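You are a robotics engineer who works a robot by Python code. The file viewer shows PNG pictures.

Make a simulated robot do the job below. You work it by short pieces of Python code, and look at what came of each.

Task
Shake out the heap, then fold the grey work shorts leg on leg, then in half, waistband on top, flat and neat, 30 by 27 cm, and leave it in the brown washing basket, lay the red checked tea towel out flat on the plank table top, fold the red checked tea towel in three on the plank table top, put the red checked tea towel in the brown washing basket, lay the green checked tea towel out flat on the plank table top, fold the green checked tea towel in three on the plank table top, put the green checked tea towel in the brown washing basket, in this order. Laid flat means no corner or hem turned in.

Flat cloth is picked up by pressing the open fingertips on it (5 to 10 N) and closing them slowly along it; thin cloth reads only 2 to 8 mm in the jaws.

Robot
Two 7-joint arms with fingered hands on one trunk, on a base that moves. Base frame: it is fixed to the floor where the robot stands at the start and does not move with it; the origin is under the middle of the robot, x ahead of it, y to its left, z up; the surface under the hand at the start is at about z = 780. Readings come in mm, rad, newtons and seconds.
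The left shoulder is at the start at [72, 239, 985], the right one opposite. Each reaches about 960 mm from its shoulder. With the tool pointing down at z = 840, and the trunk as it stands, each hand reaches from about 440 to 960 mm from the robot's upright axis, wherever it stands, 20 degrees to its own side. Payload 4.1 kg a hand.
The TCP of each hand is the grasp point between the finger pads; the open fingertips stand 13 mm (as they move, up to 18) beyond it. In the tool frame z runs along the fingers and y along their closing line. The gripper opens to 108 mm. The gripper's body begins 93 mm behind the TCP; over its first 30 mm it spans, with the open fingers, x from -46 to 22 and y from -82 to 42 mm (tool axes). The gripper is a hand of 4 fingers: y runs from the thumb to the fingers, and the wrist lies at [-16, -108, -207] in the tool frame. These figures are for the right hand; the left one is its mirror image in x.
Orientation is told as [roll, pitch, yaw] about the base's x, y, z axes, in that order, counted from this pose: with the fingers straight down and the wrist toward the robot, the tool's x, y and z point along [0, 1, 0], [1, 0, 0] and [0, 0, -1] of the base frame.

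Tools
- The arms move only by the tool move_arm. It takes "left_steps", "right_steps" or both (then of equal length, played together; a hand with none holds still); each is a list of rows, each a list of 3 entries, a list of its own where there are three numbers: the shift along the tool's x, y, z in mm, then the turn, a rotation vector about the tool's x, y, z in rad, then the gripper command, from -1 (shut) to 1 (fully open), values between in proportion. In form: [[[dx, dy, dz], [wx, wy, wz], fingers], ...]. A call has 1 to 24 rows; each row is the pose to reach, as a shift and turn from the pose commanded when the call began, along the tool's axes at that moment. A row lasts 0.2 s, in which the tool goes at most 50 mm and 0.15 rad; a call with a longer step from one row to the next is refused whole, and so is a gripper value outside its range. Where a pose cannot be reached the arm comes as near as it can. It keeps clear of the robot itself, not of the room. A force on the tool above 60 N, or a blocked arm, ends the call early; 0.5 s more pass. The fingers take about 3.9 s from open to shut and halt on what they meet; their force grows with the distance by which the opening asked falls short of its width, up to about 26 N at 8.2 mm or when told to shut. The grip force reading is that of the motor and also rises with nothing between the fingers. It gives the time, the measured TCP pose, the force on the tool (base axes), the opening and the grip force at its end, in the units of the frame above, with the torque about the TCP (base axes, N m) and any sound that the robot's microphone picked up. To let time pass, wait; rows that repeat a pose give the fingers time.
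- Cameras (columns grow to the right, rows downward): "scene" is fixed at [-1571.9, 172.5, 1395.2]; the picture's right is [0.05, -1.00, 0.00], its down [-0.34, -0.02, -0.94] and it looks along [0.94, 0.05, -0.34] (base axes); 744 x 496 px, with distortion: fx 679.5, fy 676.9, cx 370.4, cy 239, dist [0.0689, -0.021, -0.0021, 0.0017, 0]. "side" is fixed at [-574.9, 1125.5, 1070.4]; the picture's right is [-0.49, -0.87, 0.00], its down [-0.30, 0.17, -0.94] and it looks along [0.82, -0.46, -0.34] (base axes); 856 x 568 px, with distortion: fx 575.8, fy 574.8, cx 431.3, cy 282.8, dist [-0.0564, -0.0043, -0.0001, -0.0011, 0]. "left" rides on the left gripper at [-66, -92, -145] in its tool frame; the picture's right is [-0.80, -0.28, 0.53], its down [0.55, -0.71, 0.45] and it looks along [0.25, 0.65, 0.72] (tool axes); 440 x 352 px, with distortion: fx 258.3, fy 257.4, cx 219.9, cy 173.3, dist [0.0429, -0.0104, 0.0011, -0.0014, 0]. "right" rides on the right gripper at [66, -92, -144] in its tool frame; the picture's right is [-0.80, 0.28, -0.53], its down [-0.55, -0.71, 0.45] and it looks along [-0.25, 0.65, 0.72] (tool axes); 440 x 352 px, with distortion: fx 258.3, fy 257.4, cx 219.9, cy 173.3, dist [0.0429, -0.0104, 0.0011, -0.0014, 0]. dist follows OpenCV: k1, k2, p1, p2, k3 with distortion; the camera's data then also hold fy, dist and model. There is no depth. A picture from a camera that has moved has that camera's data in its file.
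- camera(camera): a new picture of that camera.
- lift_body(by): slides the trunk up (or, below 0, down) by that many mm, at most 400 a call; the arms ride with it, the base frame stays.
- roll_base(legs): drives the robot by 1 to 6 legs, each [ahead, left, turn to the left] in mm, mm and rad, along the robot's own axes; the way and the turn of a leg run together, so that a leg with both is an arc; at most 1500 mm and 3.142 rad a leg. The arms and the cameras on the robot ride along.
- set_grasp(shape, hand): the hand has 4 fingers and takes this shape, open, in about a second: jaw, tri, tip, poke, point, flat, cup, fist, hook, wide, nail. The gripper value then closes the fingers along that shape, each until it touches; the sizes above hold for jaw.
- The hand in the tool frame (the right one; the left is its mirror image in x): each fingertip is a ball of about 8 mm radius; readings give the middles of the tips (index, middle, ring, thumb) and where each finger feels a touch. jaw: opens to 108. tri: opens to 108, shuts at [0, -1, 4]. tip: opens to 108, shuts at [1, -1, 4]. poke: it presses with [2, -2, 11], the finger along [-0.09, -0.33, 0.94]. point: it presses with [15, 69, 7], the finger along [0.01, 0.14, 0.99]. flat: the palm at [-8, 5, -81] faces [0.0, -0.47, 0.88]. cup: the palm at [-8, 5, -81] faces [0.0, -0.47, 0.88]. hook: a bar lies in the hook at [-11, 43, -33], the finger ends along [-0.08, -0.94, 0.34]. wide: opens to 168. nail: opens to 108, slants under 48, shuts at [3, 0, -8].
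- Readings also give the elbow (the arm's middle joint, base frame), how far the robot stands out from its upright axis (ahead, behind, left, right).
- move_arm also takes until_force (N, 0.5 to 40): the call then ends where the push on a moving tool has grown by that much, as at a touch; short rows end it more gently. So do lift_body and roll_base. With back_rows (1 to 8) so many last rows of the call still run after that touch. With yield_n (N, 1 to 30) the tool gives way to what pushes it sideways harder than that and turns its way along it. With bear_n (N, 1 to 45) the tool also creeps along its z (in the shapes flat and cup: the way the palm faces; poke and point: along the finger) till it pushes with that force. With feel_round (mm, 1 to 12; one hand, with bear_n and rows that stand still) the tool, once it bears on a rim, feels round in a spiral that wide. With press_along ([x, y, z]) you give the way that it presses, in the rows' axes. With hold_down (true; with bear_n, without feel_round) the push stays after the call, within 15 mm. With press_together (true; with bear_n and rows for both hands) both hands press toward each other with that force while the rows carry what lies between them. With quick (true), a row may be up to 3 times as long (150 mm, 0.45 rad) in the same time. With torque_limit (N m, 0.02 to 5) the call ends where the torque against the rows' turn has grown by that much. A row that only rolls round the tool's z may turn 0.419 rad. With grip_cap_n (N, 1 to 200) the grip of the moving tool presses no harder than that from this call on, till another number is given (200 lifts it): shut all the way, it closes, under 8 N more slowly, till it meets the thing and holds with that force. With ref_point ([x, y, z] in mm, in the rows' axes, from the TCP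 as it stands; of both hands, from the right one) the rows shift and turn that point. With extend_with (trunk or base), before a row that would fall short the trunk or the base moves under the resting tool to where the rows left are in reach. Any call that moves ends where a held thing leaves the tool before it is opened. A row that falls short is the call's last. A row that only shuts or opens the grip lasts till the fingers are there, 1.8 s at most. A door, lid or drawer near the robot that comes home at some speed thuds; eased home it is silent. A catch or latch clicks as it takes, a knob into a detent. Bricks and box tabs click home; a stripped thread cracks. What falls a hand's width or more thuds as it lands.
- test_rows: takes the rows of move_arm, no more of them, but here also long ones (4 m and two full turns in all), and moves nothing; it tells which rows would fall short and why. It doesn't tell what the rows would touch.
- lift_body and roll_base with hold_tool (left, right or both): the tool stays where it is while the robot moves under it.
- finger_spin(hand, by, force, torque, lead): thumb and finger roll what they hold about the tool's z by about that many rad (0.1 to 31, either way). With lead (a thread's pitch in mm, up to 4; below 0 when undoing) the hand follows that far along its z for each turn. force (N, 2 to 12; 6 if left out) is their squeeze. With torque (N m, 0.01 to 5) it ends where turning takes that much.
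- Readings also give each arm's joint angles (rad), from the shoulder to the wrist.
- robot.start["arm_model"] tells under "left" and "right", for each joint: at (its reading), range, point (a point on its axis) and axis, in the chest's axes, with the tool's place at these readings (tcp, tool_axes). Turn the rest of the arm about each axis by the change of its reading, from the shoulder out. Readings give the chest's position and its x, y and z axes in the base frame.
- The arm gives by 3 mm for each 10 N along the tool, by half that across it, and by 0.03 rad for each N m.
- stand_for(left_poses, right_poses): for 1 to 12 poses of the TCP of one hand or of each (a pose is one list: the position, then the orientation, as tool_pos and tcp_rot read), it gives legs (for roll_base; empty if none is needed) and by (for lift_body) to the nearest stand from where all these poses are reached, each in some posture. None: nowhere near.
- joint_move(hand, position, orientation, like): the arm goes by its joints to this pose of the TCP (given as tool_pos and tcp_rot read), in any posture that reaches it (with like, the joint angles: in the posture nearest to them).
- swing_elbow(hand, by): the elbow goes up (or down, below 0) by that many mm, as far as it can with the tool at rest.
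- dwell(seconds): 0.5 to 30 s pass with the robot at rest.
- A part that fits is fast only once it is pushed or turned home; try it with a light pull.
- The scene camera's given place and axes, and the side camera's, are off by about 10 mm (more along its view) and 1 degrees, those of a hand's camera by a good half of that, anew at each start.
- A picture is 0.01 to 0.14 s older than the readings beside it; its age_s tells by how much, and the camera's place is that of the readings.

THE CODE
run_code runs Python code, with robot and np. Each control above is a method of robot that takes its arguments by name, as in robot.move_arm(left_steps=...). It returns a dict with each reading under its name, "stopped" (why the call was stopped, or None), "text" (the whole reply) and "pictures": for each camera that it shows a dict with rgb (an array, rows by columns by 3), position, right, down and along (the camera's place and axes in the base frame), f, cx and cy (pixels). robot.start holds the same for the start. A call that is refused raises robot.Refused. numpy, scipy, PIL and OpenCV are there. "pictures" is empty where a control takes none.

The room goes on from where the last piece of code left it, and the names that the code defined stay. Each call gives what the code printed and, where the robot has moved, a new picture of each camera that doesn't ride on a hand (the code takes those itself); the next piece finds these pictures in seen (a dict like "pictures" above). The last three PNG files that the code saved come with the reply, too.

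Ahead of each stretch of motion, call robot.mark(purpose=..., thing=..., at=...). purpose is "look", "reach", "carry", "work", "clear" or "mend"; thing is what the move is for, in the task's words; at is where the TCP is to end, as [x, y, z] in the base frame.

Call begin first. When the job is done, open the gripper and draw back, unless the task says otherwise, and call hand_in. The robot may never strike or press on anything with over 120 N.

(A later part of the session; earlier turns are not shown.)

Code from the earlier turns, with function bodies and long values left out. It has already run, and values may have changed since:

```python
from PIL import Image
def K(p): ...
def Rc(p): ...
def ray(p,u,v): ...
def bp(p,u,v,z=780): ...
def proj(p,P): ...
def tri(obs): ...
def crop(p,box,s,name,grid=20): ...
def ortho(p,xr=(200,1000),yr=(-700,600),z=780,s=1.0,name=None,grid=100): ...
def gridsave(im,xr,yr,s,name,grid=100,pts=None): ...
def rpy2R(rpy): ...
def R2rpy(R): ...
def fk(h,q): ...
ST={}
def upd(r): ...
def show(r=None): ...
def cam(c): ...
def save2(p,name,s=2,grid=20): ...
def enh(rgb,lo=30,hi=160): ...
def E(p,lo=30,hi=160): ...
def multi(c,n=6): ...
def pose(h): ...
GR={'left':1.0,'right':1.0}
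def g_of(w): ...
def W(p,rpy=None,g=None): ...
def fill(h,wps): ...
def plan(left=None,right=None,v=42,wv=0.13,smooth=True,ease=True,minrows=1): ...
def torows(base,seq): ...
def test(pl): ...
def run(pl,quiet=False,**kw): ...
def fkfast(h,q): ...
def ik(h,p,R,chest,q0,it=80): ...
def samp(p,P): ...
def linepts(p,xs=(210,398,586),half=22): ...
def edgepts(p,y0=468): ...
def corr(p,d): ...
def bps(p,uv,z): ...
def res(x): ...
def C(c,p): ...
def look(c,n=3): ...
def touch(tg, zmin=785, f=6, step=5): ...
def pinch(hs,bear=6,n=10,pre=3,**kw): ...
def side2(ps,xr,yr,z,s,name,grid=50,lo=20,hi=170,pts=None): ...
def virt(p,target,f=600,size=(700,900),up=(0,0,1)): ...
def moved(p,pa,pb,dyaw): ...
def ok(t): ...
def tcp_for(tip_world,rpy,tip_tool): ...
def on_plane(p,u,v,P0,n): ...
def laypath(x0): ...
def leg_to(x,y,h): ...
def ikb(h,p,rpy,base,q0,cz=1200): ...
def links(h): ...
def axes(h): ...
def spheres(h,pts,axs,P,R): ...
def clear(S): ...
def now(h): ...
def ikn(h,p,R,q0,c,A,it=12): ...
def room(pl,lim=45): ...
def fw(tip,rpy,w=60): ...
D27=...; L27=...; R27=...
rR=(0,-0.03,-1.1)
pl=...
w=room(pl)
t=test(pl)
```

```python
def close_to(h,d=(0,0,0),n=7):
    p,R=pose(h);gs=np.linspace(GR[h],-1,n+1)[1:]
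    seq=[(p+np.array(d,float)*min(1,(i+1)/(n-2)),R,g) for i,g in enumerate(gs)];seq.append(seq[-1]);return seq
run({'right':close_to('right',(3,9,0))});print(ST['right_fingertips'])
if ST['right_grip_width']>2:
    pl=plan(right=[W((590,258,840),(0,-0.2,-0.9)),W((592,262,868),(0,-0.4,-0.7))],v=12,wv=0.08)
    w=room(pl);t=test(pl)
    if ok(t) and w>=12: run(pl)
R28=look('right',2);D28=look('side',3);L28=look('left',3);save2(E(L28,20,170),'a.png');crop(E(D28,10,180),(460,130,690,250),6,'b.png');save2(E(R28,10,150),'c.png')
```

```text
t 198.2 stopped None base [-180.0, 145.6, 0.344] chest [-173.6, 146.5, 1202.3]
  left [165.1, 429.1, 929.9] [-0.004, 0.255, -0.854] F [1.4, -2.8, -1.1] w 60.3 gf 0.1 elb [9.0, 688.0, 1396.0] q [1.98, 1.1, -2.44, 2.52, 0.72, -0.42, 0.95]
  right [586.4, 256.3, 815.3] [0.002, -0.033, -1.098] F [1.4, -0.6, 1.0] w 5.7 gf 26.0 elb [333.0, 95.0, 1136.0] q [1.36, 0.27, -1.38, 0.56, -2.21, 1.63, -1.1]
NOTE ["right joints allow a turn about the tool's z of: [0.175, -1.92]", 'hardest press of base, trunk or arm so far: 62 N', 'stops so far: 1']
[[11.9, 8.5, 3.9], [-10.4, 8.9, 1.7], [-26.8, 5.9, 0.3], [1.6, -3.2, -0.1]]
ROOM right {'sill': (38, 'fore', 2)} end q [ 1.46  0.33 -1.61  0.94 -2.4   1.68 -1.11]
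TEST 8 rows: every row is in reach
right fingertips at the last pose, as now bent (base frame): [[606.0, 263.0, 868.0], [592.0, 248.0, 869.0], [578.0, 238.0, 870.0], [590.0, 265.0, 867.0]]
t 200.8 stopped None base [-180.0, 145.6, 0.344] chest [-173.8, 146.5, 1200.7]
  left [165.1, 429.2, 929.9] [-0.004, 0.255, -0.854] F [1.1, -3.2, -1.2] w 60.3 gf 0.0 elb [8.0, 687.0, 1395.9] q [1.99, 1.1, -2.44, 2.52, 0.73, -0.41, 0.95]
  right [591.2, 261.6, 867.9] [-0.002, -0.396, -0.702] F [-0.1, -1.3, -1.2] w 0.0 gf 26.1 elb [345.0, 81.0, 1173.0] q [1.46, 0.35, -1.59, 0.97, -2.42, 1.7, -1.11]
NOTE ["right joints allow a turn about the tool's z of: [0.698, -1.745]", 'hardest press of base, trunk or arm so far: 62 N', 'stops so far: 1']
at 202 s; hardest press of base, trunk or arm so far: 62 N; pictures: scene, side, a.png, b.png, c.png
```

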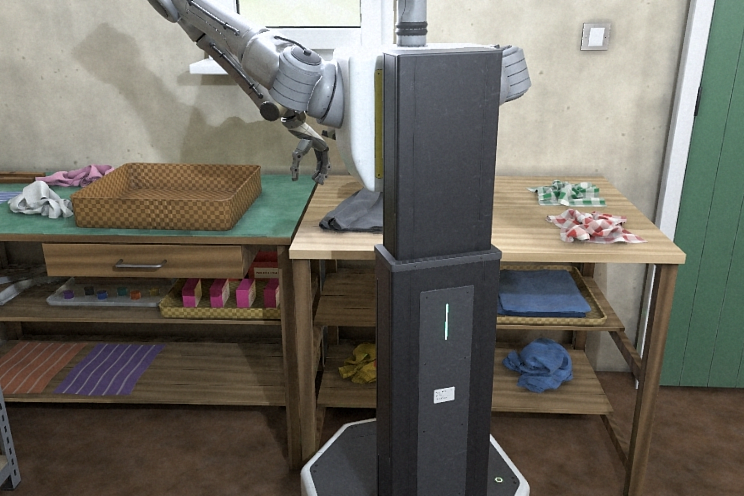

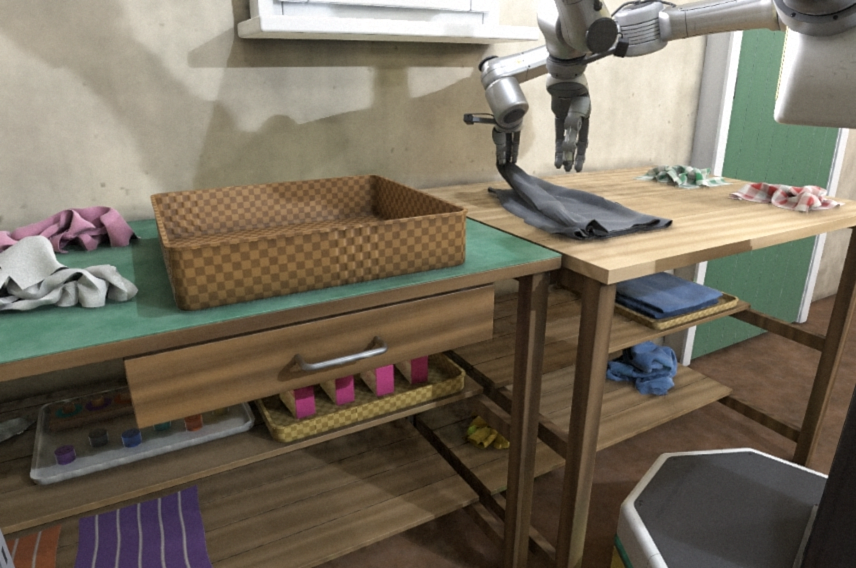

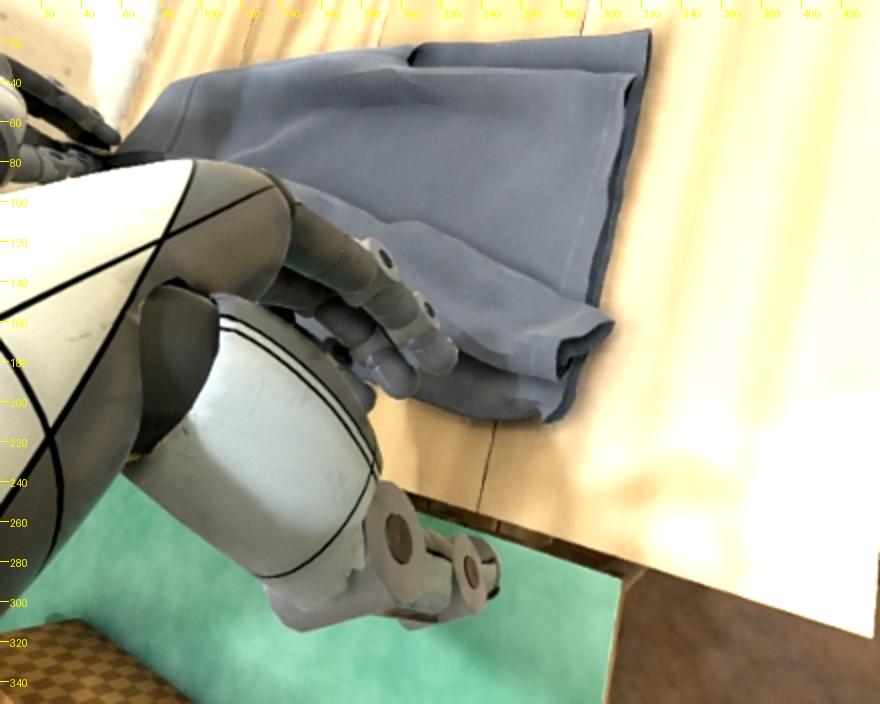

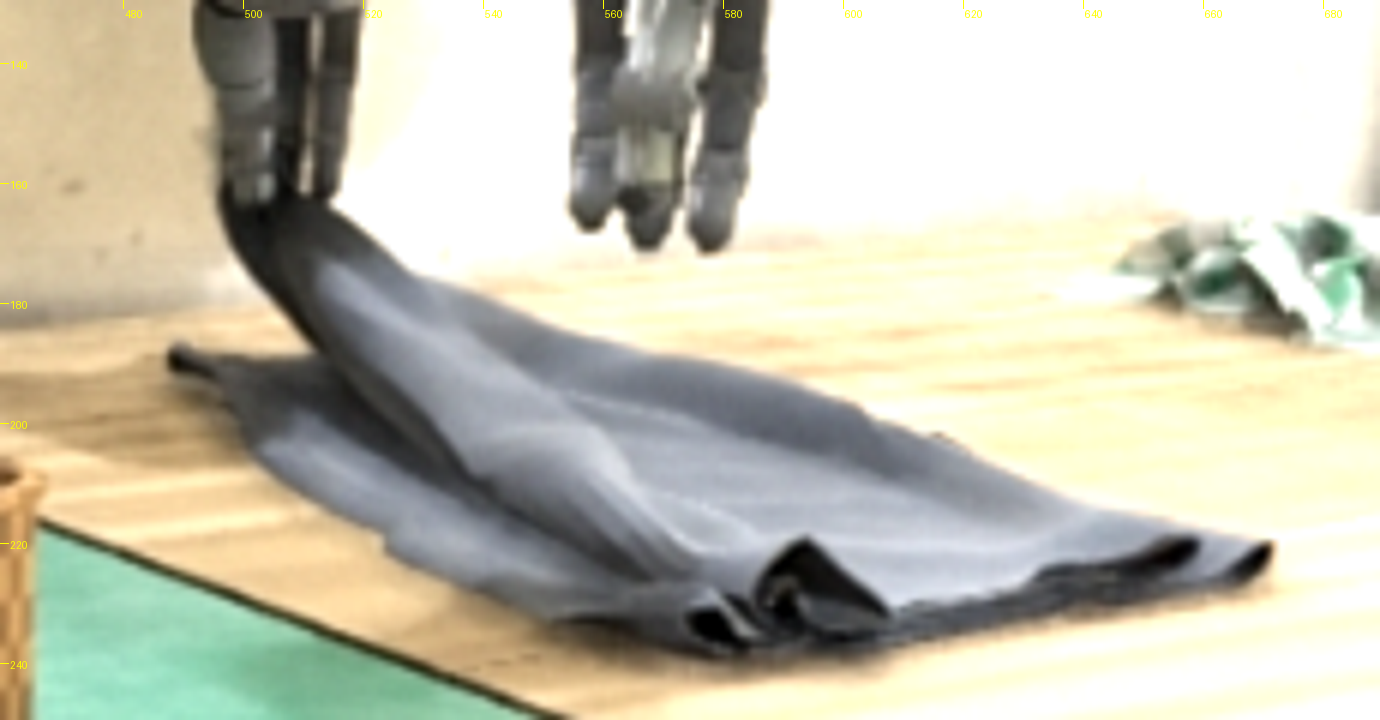

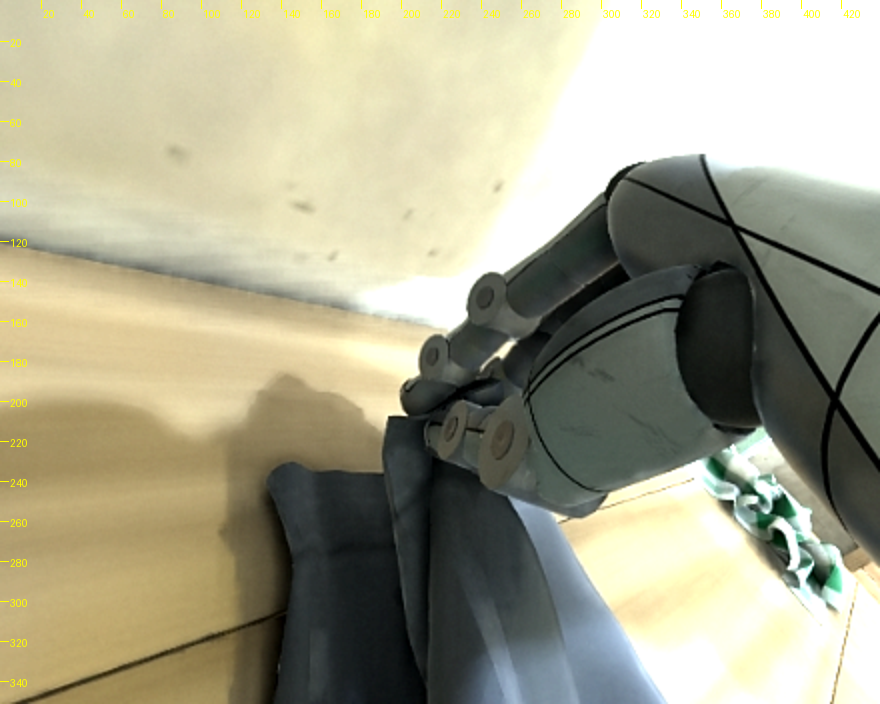

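```python
T1=tri([(L28,279,172),(D28,594,219)]);T2=tri([(L28,306,160),(D28,608,232)]);T3=tri([(L28,279,189),(D28,586,228)]);print(T1,T2,T3)
rp=(0,-0.6,-0.3);th=(2,-29,2.5)
A0=tcp_for((128,368,826),rp,th);A2=tcp_for((178,354,808),rp,th)
pl=plan(left=[W((160,405,905),(0,-0.15,-0.6),g_of(42)),W(A0,rp)],v=25,wv=0.12)
w=room(pl);t=test(pl)
t2=test(plan(left=[W((160,405,905),(0,-0.15,-0.6),g_of(42)),W(A0,rp),W(A2,rp),W((190,400,860),rp)],v=25,wv=0.12))
```

```text
(array([165.40432478, 366.70621273, 824.52158751]), [1.6222775790444985, 1.622277579044562]) (array([146.42227256, 345.2230891 , 801.91075648]), [3.2476226929994563, 3.2476226929994843]) (array([166.77721857, 382.51732127, 809.14470351]), [2.173888038134115, 2.1738880381340575])
ROOM left {} end q [ 0.62  1.09 -1.8   2.34 -1.02 -1.    1.84]
TEST 10 rows: every row is in reach
left fingertips at the last pose, as now bent (base frame): [[179.0, 341.0, 861.0], [185.0, 359.0, 861.0], [187.0, 377.0, 866.0], [122.0, 372.0, 820.0]]
TEST 15 rows: every row is in reach
left fingertips at the last pose, as now bent (base frame): [[220.0, 381.0, 877.0], [226.0, 400.0, 877.0], [228.0, 418.0, 881.0], [163.0, 413.0, 836.0]]
at 202 s; hardest press of base, trunk or arm so far: 62 N; pictures: scene, side
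```

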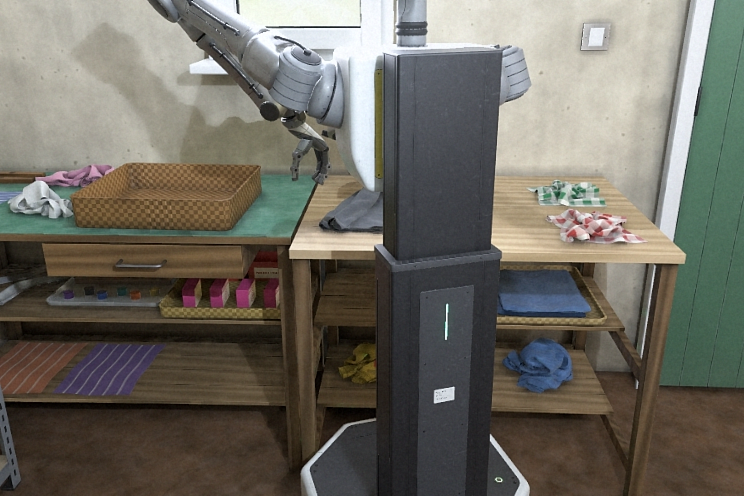

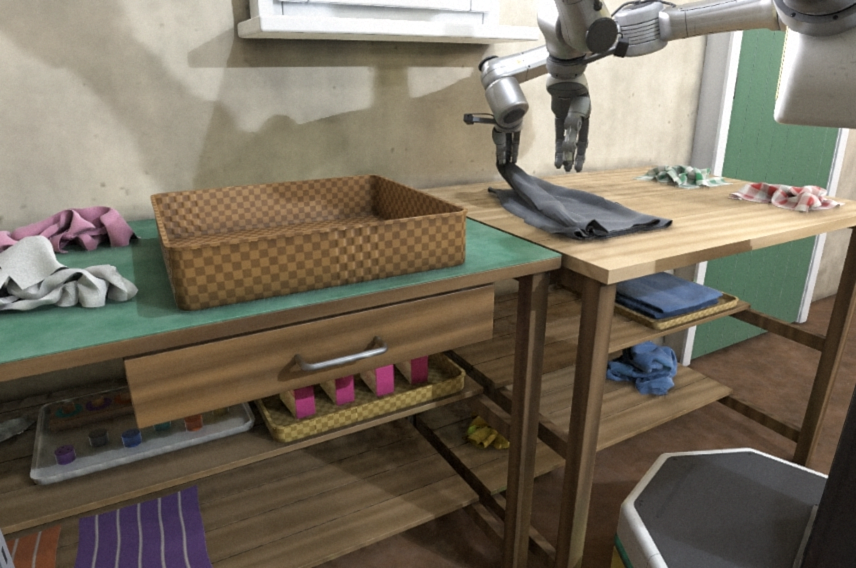

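```python
robot.mark(purpose='mend',thing='grey work shorts',at=A2.round().tolist())
A0=tcp_for((132,370,820),rp,th)
run(plan(left=[W((160,405,905),(0,-0.15,-0.6),g_of(42)),W(A0,rp)],v=25,wv=0.12));print(now('left'))
L29=look('left',3);D29=look('side',3);crop(E(L29,10,170),(140,150,340,350),5,'a.png',10);crop(E(D29,10,180),(550,170,670,250),8,'b.png',10)
P,R=pose('left');print((np.array(ST['left_fingertips'])@R.T+P).round())
```

```text
t 204.1 stopped None base [-180.0, 145.6, 0.344] chest [-174.4, 146.7, 1201.6]
  left [153.2, 361.4, 838.0] [-0.002, -0.602, -0.3] F [1.4, 0.6, 0.8] w 41.9 gf 0.0 elb [-88.0, 743.0, 1069.0] q [0.78, 1.06, -1.98, 2.32, -1.04, -1.09, 1.95]
  right [591.2, 261.8, 868.0] [0.0, -0.398, -0.702] F [-2.3, -0.8, -0.8] w 0.0 gf 25.7 elb [345.0, 82.0, 1173.0] q [1.45, 0.34, -1.59, 0.96, -2.42, 1.69, -1.1]
NOTE ["left joints allow a turn about the tool's z of: [2.967, -2.094]", 'hardest press of base, trunk or arm so far: 62 N', 'stops so far: 1']
{}
[[175. 345. 850.]
 [181. 363. 852.]
 [185. 380. 854.]
 [132. 369. 819.]]
at 204 s; hardest press of base, trunk or arm so far: 62 N; pictures: scene, side, a.png, b.png
```

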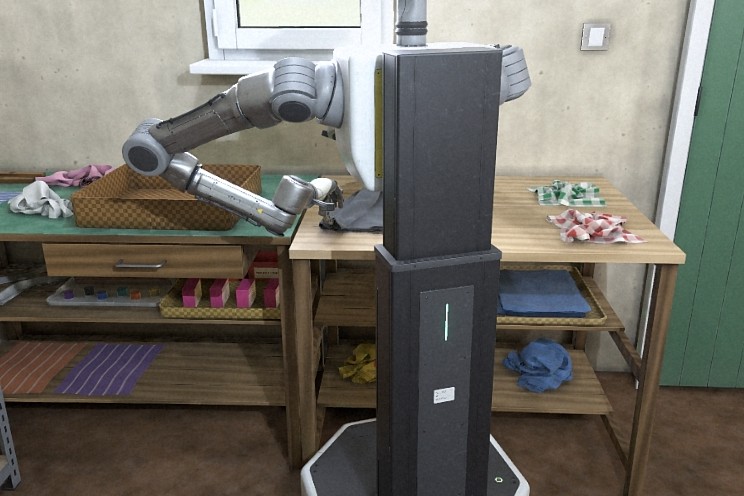

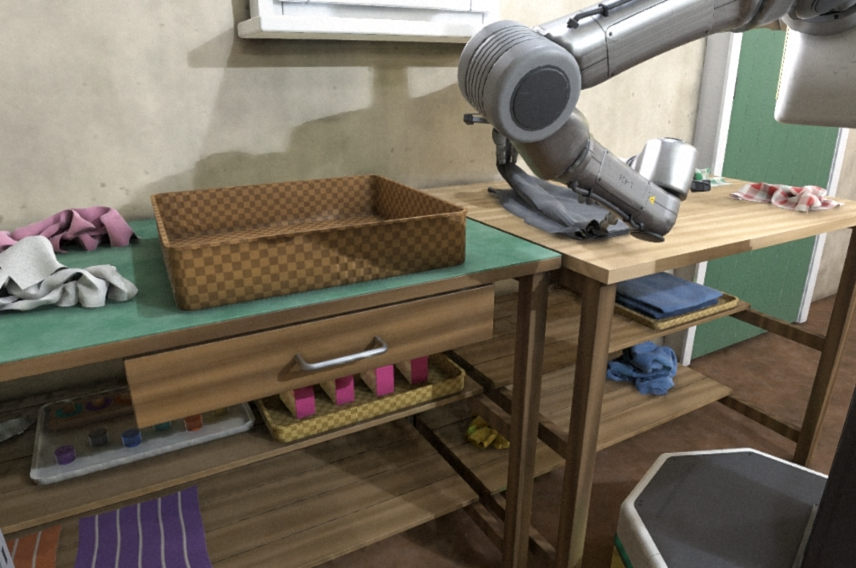

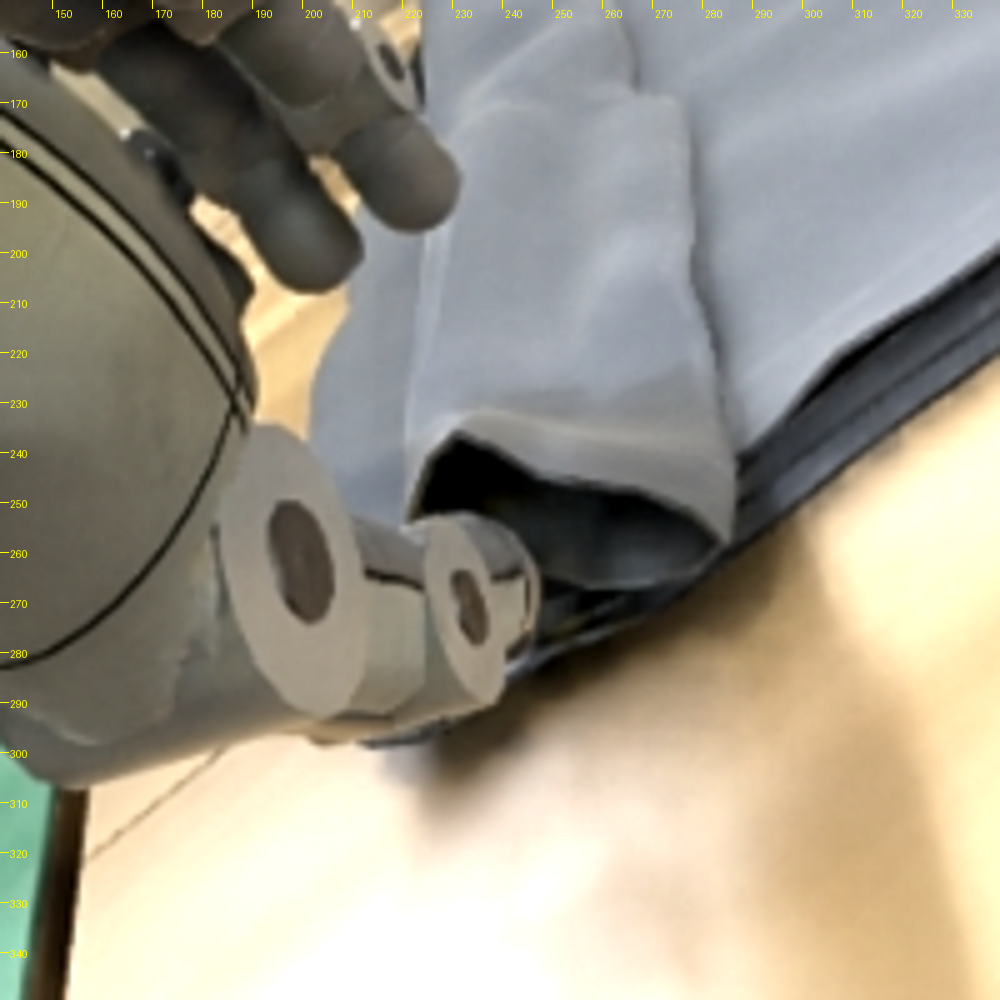

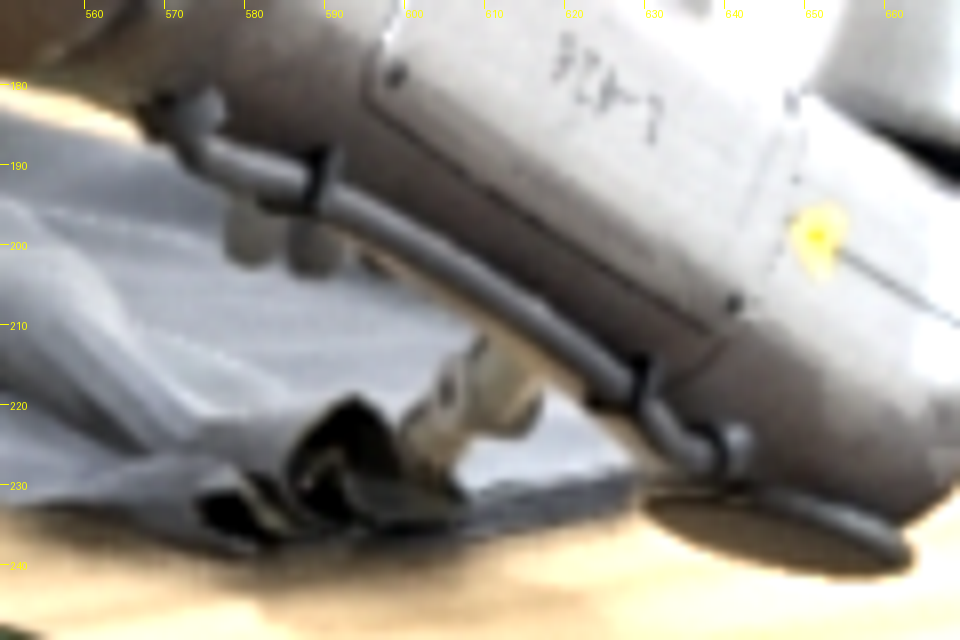

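```python
T1=tri([(L28,279,172),(L29,231,236),(D29,594,219)]);T2=tri([(L28,306,160),(L29,285,258),(D29,608,232)]);print(T1,T2)
Tb=tri([(L29,250,266),(D29,597,234.5)]);print('lower lip',Tb)
A1=tcp_for((148,364,808),rp,th);A2=tcp_for((178,354,808),rp,th)
pl=plan(left=[W(A1,rp),W(A2,rp)],v=9,smooth=False,ease=False);w=room(pl)
if w>20:
    run(pl,quiet=True)
    L29=look('left',2);crop(E(L29,10,170),(140,150,340,350),4,'a.png',10)
    run({'left':close_to('left',(4,-1,-3),6)});print(ST['left_fingertips'])
    L29=look('left',2);crop(E(L29,10,170),(140,150,340,350),4,'b.png',10)
```

```text
(array([166.76513971, 364.12625346, 821.0974545 ]), [1.5482859018993878, 2.962098512889025, 3.723066889929768]) (array([146.48122424, 342.79437099, 797.07178207]), [1.869632102134857, 5.1219538099629105, 6.333870933302667])
lower lip (array([158.1091169 , 364.58508717, 796.28130982]), [0.8007316261911988, 0.8007316261912361])
ROOM left {} end q [ 0.83  0.97 -1.93  2.22 -0.93 -1.07  1.96]
NOTE ["left joints allow a turn about the tool's z of: [2.618, -2.094]", 'hardest press of base, trunk or arm so far: 62 N', 'stops so far: 1']
t 209.4 stopped None base [-180.0, 145.6, 0.344] chest [-174.2, 146.5, 1201.7]
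  left [202.4, 344.2, 823.6] [0.0, -0.6, -0.302] F [0.9, -0.9, 1.4] w 0.0 gf 26.3 elb [-49.0, 724.1, 1055.0] q [0.83, 0.96, -1.93, 2.22, -0.93, -1.07, 1.95]
  right [591.1, 261.7, 867.9] [0.0, -0.398, -0.702] F [-2.3, -0.7, -0.6] w 0.0 gf 25.9 elb [345.0, 82.0, 1173.0] q [1.45, 0.34, -1.59, 0.96, -2.42, 1.7, -1.1]
NOTE ["left joints allow a turn about the tool's z of: [2.618, -2.094]", 'hardest press of base, trunk or arm so far: 62 N', 'stops so far: 1']
[[-10.4, 2.0, 4.1], [12.6, -1.1, 3.8], [27.0, 0.1, 0.1], [-1.5, -6.3, 2.9]]
at 209 s; hardest press of base, trunk or arm so far: 62 N; pictures: scene, side, a.png, b.png
```

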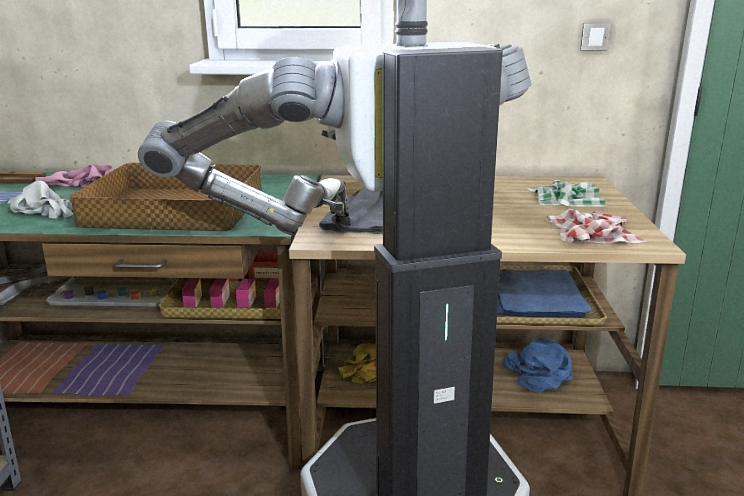

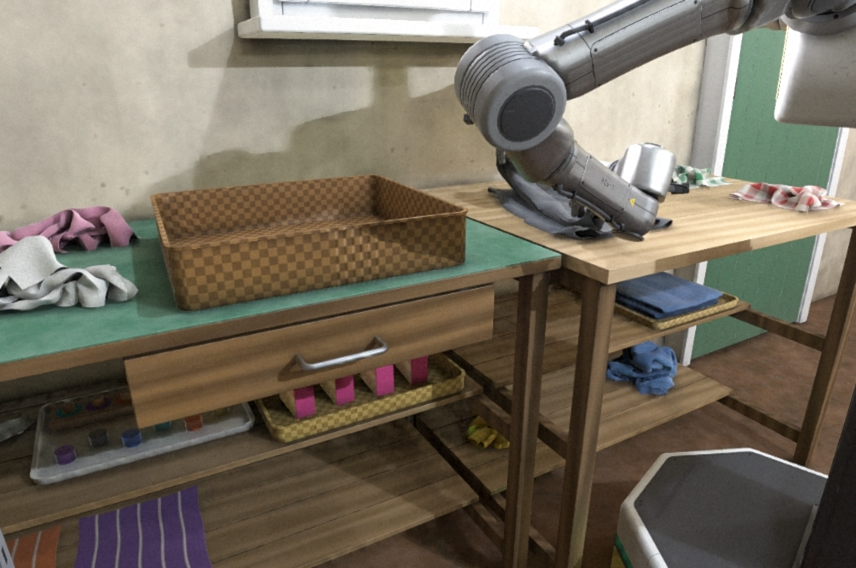

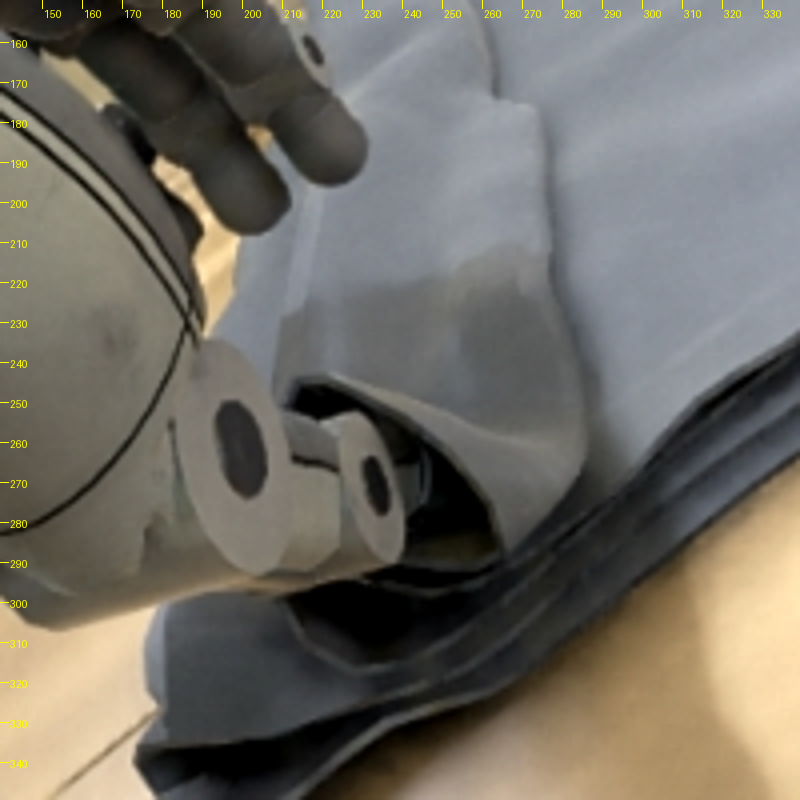

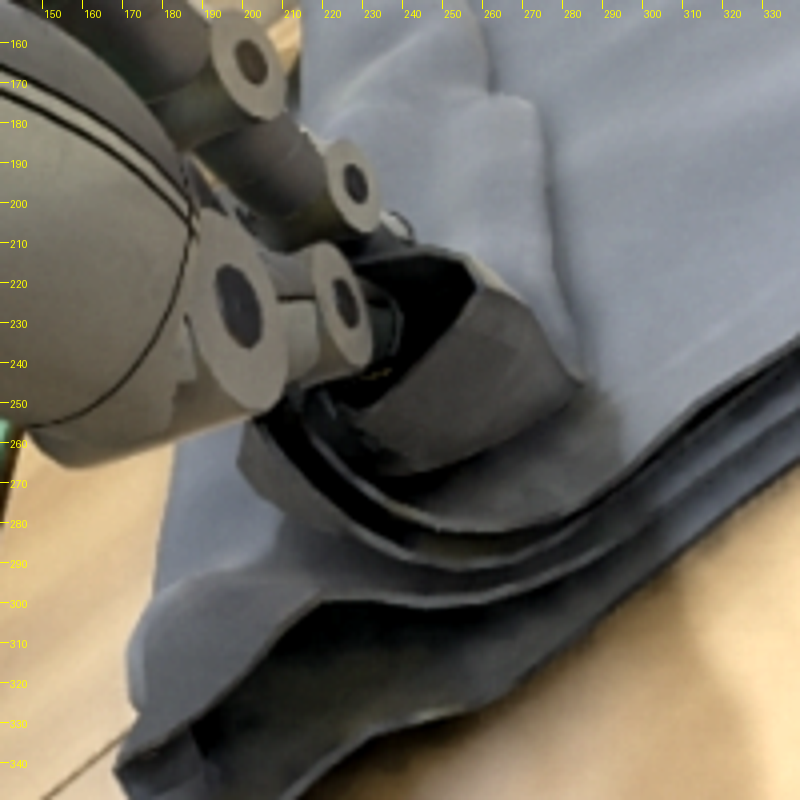

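```python
robot.mark(purpose='mend',thing='grey work shorts',at=[184,385,870])
pl=plan(left=[W((195,355,850),(0,-0.55,-0.3)),W((184,385,872),(-0.25,-0.5,-0.4))],v=10,wv=0.08);w=room(pl);t=test(pl)
if ok(t) and w>20:
    run(pl)
    L29=look('left',2);R29=look('right',2);D29=look('side',3);S29=look('scene',3)
    Image.fromarray(np.hstack([enh(L29['rgb'],10,200),enh(R29['rgb'],10,160)])).resize((1540,616),Image.BICUBIC).save('a.png');crop(E(D29,10,180),(460,130,690,250),6,'b.png')
```

```text
ROOM left {} end q [ 0.9   1.28 -1.75  2.21 -1.16 -0.42  2.46]
TEST 8 rows: every row is in reach
left fingertips at the last pose, as now bent (base frame): [[183.0, 374.0, 872.0], [191.0, 395.0, 865.0], [197.0, 408.0, 866.0], [180.0, 385.0, 867.0]]
t 211.5 stopped None base [-180.0, 145.6, 0.344] chest [-174.3, 146.9, 1201.2]
  left [184.0, 385.2, 871.9] [-0.244, -0.499, -0.396] F [3.5, -4.2, 0.7] w 0.0 gf 26.5 elb [-113.0, 771.0, 1153.0] q [0.91, 1.28, -1.77, 2.22, -1.12, -0.44, 2.4]
  right [591.1, 261.8, 868.0] [0.0, -0.398, -0.702] F [-1.3, 0.1, 0.6] w 0.0 gf 26.3 elb [345.0, 81.0, 1173.0] q [1.46, 0.35, -1.59, 0.96, -2.42, 1.7, -1.1]
NOTE ["left joints allow a turn about the tool's z of: [0.349, -0.873]", 'hardest press of base, trunk or arm so far: 62 N', 'stops so far: 1']
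at 212 s; hardest press of base, trunk or arm so far: 62 N; pictures: scene, side, a.png, b.png
```

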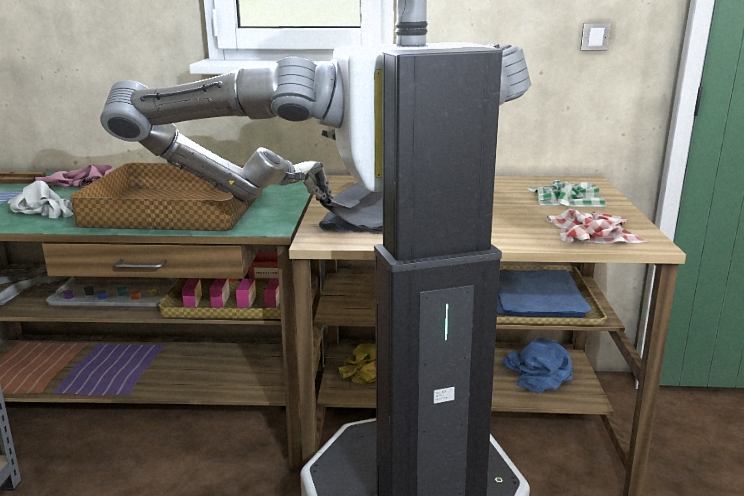

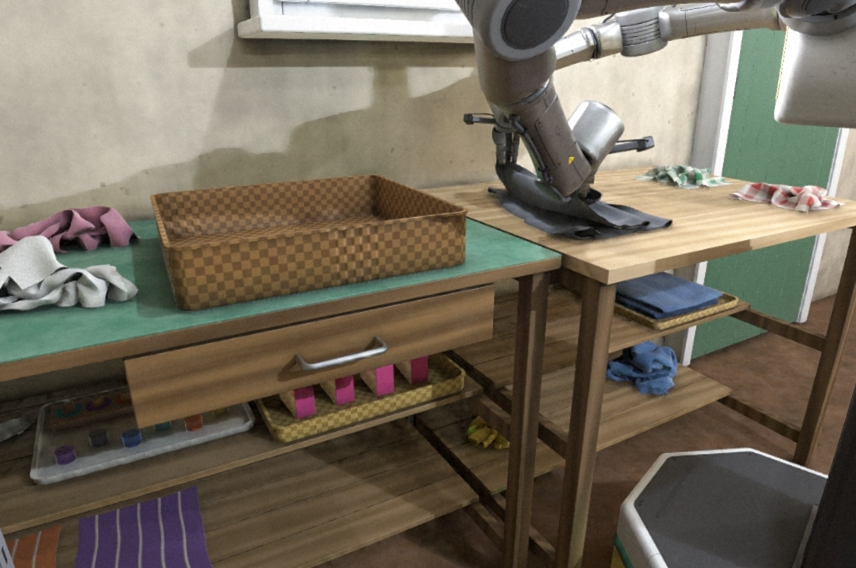

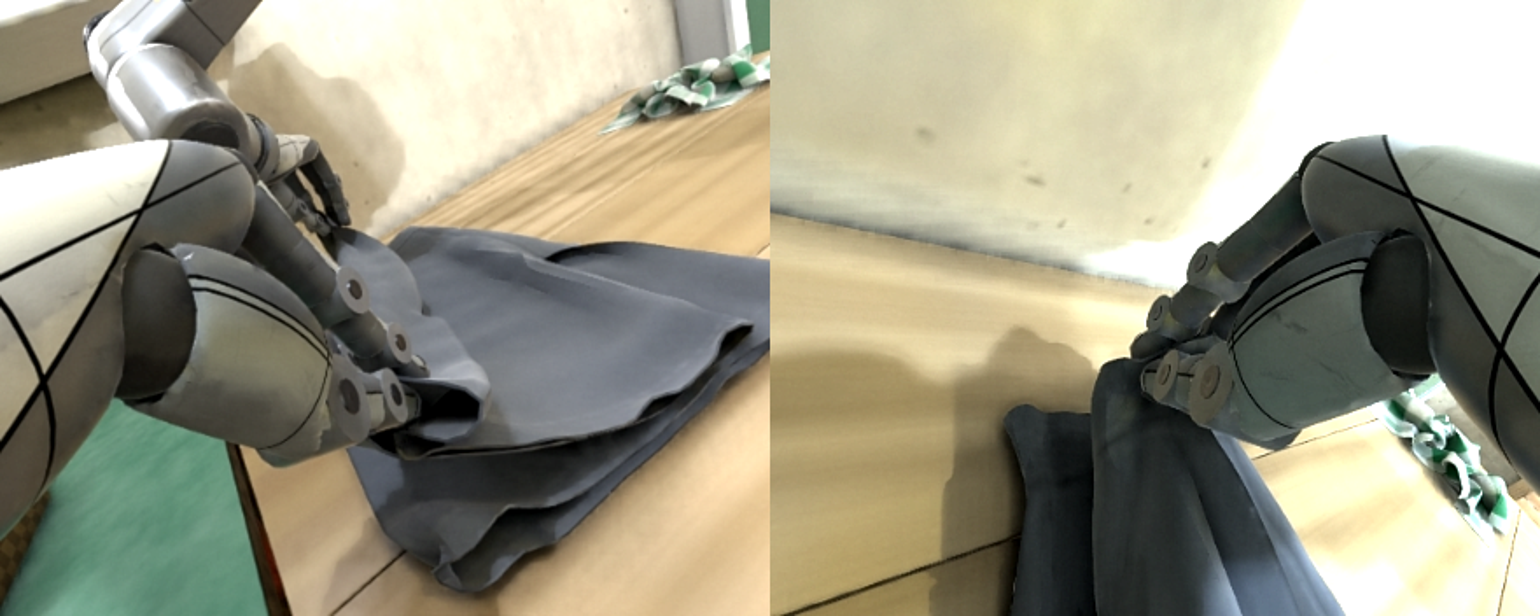

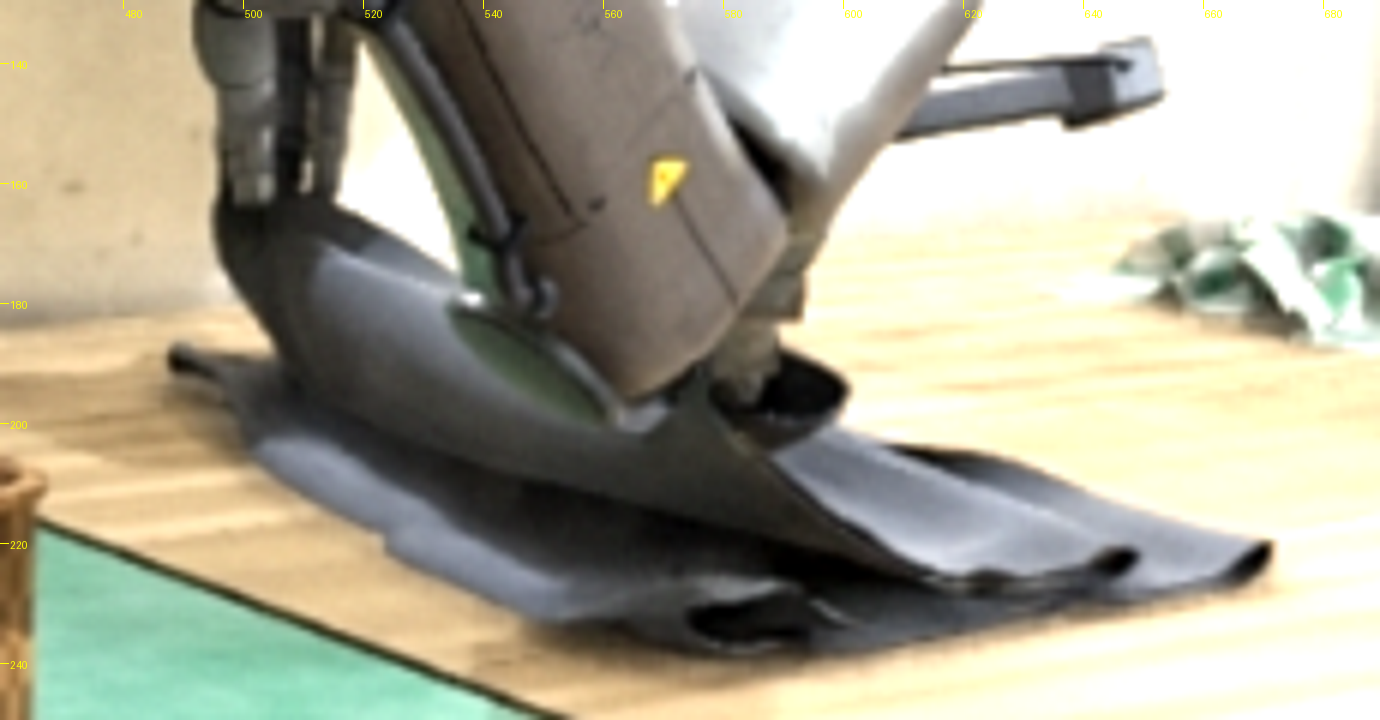

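```python
L29=look('left',6);R29=look('right',6)
V=virt(L29,(380,280,830),f=800,size=(1100,800));save2(E(V,40,170),'a.png',1,50)
crop(E(R29,15,110),(150,180,400,352),5,'b.png',10)
```

```text
at 212 s; hardest press of base, trunk or arm so far: 62 N; pictures: a.png, b.png
```

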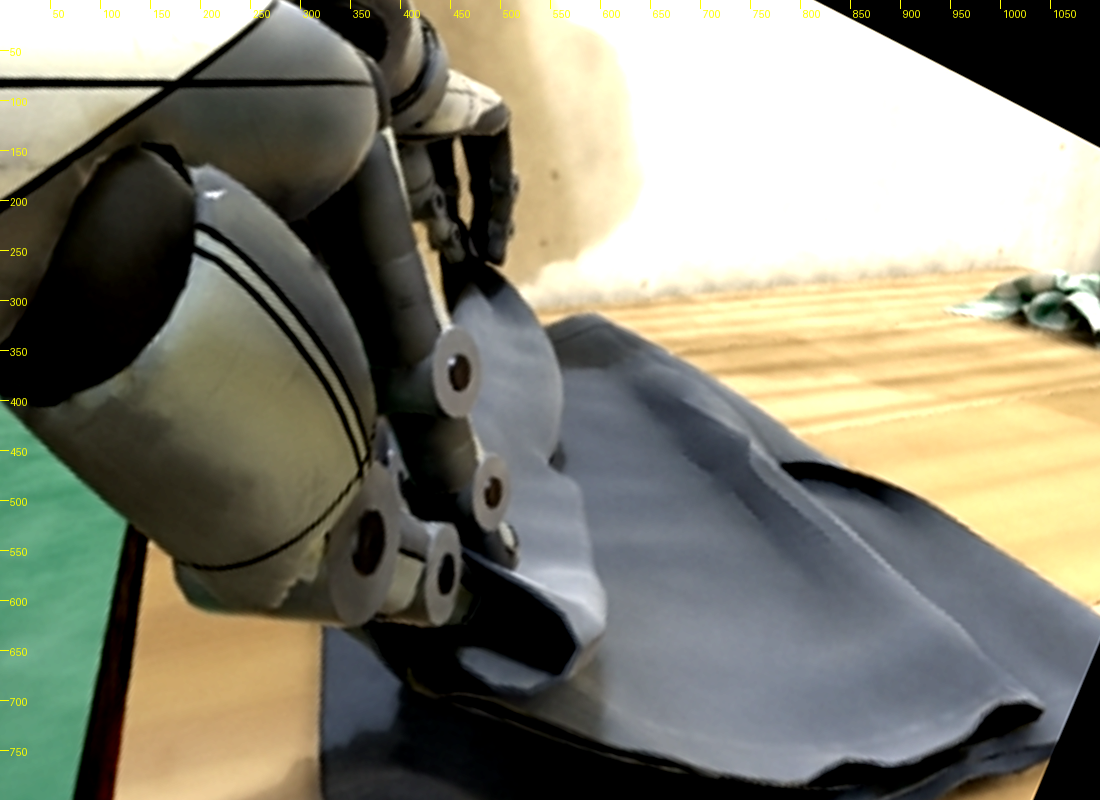

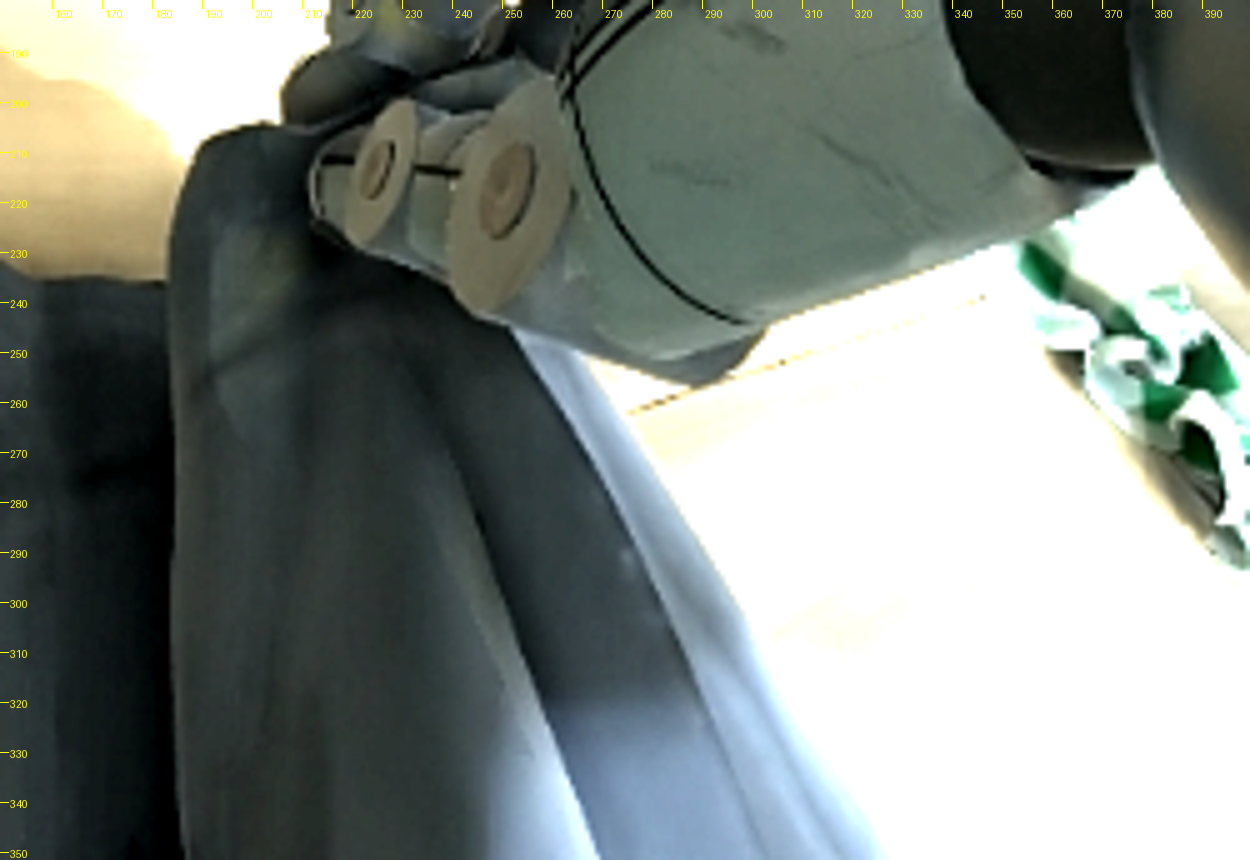

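```python
import inspect
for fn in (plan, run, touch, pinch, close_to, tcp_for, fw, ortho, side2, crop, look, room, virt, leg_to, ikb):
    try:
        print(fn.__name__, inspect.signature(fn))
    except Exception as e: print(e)
show()
pL=look('left',3); pR=look('right',3); pS=look('side',3); pC=look('scene',3)
save2(pL,'L.png',2); save2(pR,'R.png',2); save2(pS,'S.png',1.5)
```

```text
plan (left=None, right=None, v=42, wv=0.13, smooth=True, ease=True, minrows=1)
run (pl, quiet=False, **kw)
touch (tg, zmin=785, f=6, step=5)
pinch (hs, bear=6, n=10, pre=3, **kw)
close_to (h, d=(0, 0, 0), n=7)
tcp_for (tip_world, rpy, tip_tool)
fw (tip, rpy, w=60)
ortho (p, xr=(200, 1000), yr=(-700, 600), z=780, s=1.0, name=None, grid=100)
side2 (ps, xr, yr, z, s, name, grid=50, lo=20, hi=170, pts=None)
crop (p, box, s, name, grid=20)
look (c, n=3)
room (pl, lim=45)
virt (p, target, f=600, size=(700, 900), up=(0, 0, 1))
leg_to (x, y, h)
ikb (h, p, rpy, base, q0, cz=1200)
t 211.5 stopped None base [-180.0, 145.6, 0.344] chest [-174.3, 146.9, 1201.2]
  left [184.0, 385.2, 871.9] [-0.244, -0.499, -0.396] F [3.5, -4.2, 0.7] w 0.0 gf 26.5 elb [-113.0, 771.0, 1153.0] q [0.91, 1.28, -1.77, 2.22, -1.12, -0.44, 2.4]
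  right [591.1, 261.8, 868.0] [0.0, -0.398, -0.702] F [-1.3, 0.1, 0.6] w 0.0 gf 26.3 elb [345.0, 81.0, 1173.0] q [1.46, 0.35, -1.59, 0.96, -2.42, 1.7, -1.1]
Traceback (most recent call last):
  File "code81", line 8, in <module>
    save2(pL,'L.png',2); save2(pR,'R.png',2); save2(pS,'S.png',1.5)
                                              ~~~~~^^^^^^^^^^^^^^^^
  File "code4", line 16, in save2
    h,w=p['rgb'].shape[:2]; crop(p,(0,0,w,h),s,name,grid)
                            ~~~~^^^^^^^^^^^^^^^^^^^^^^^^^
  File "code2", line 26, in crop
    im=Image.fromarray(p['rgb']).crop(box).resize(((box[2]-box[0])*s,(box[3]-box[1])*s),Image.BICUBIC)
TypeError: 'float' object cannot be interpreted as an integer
at 212 s; hardest press of base, trunk or arm so far: 62 N; pictures: L.png, R.png
```

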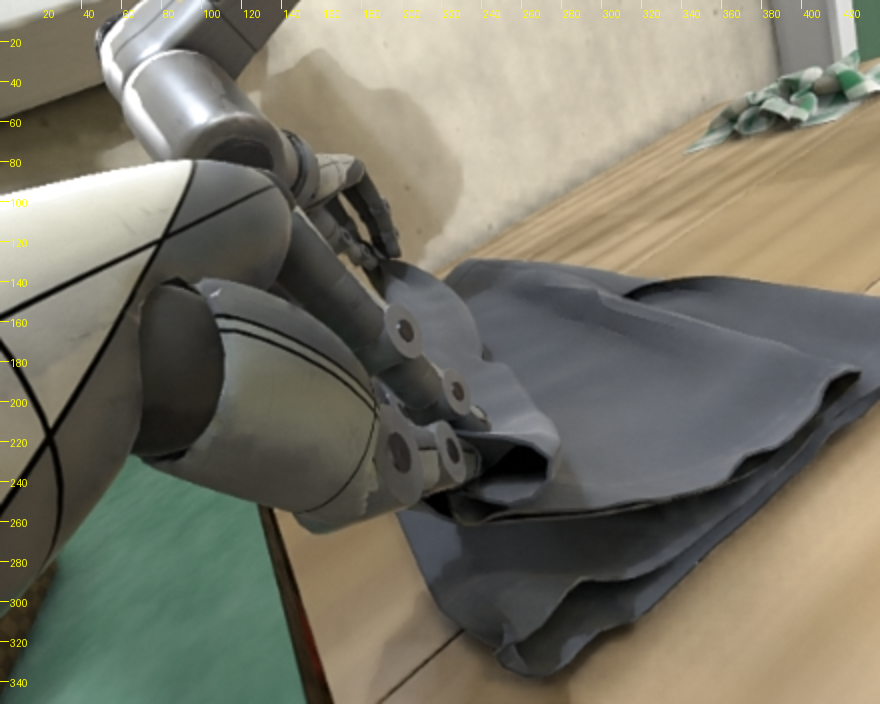

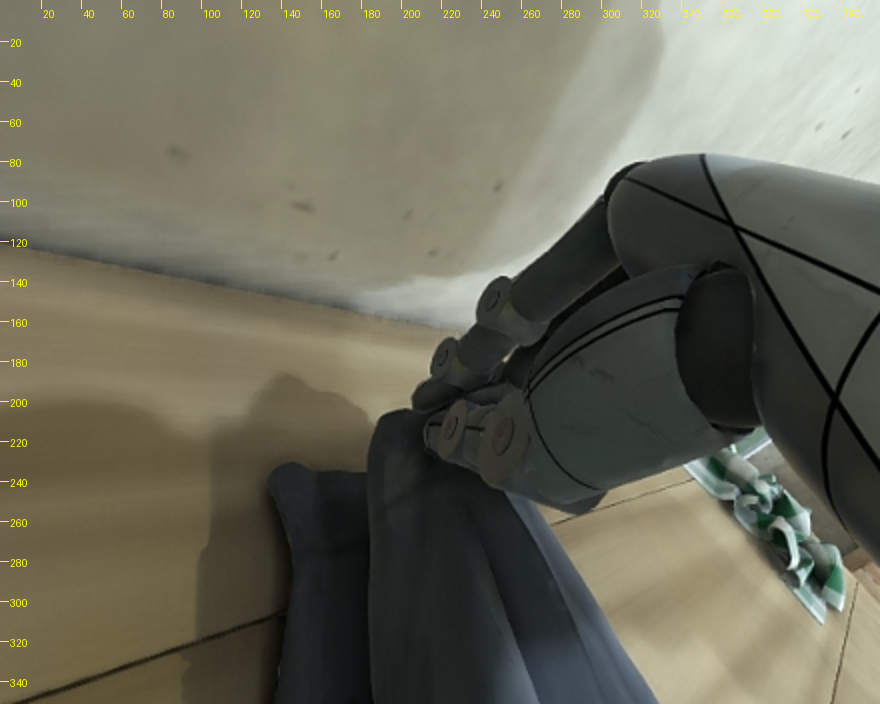

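```python
print(proj(pS,np.array([400,250,800])), proj(pC,np.array([400,350,800])))
def Ecrop(p,box,s,name,lo=20,hi=170,grid=20):
    crop(E(p,lo,hi),box,s,name,grid)
Ecrop(pS,(330,170,600,330),4,'S.png')
Ecrop(pL,(150,100,440,352),4,'L.png')
save2(pC,'C.png',2)
import inspect
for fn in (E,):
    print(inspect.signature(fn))
```

```text
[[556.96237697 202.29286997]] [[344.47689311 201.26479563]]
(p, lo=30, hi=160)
at 212 s; hardest press of base, trunk or arm so far: 62 N; pictures: S.png, L.png, C.png
```

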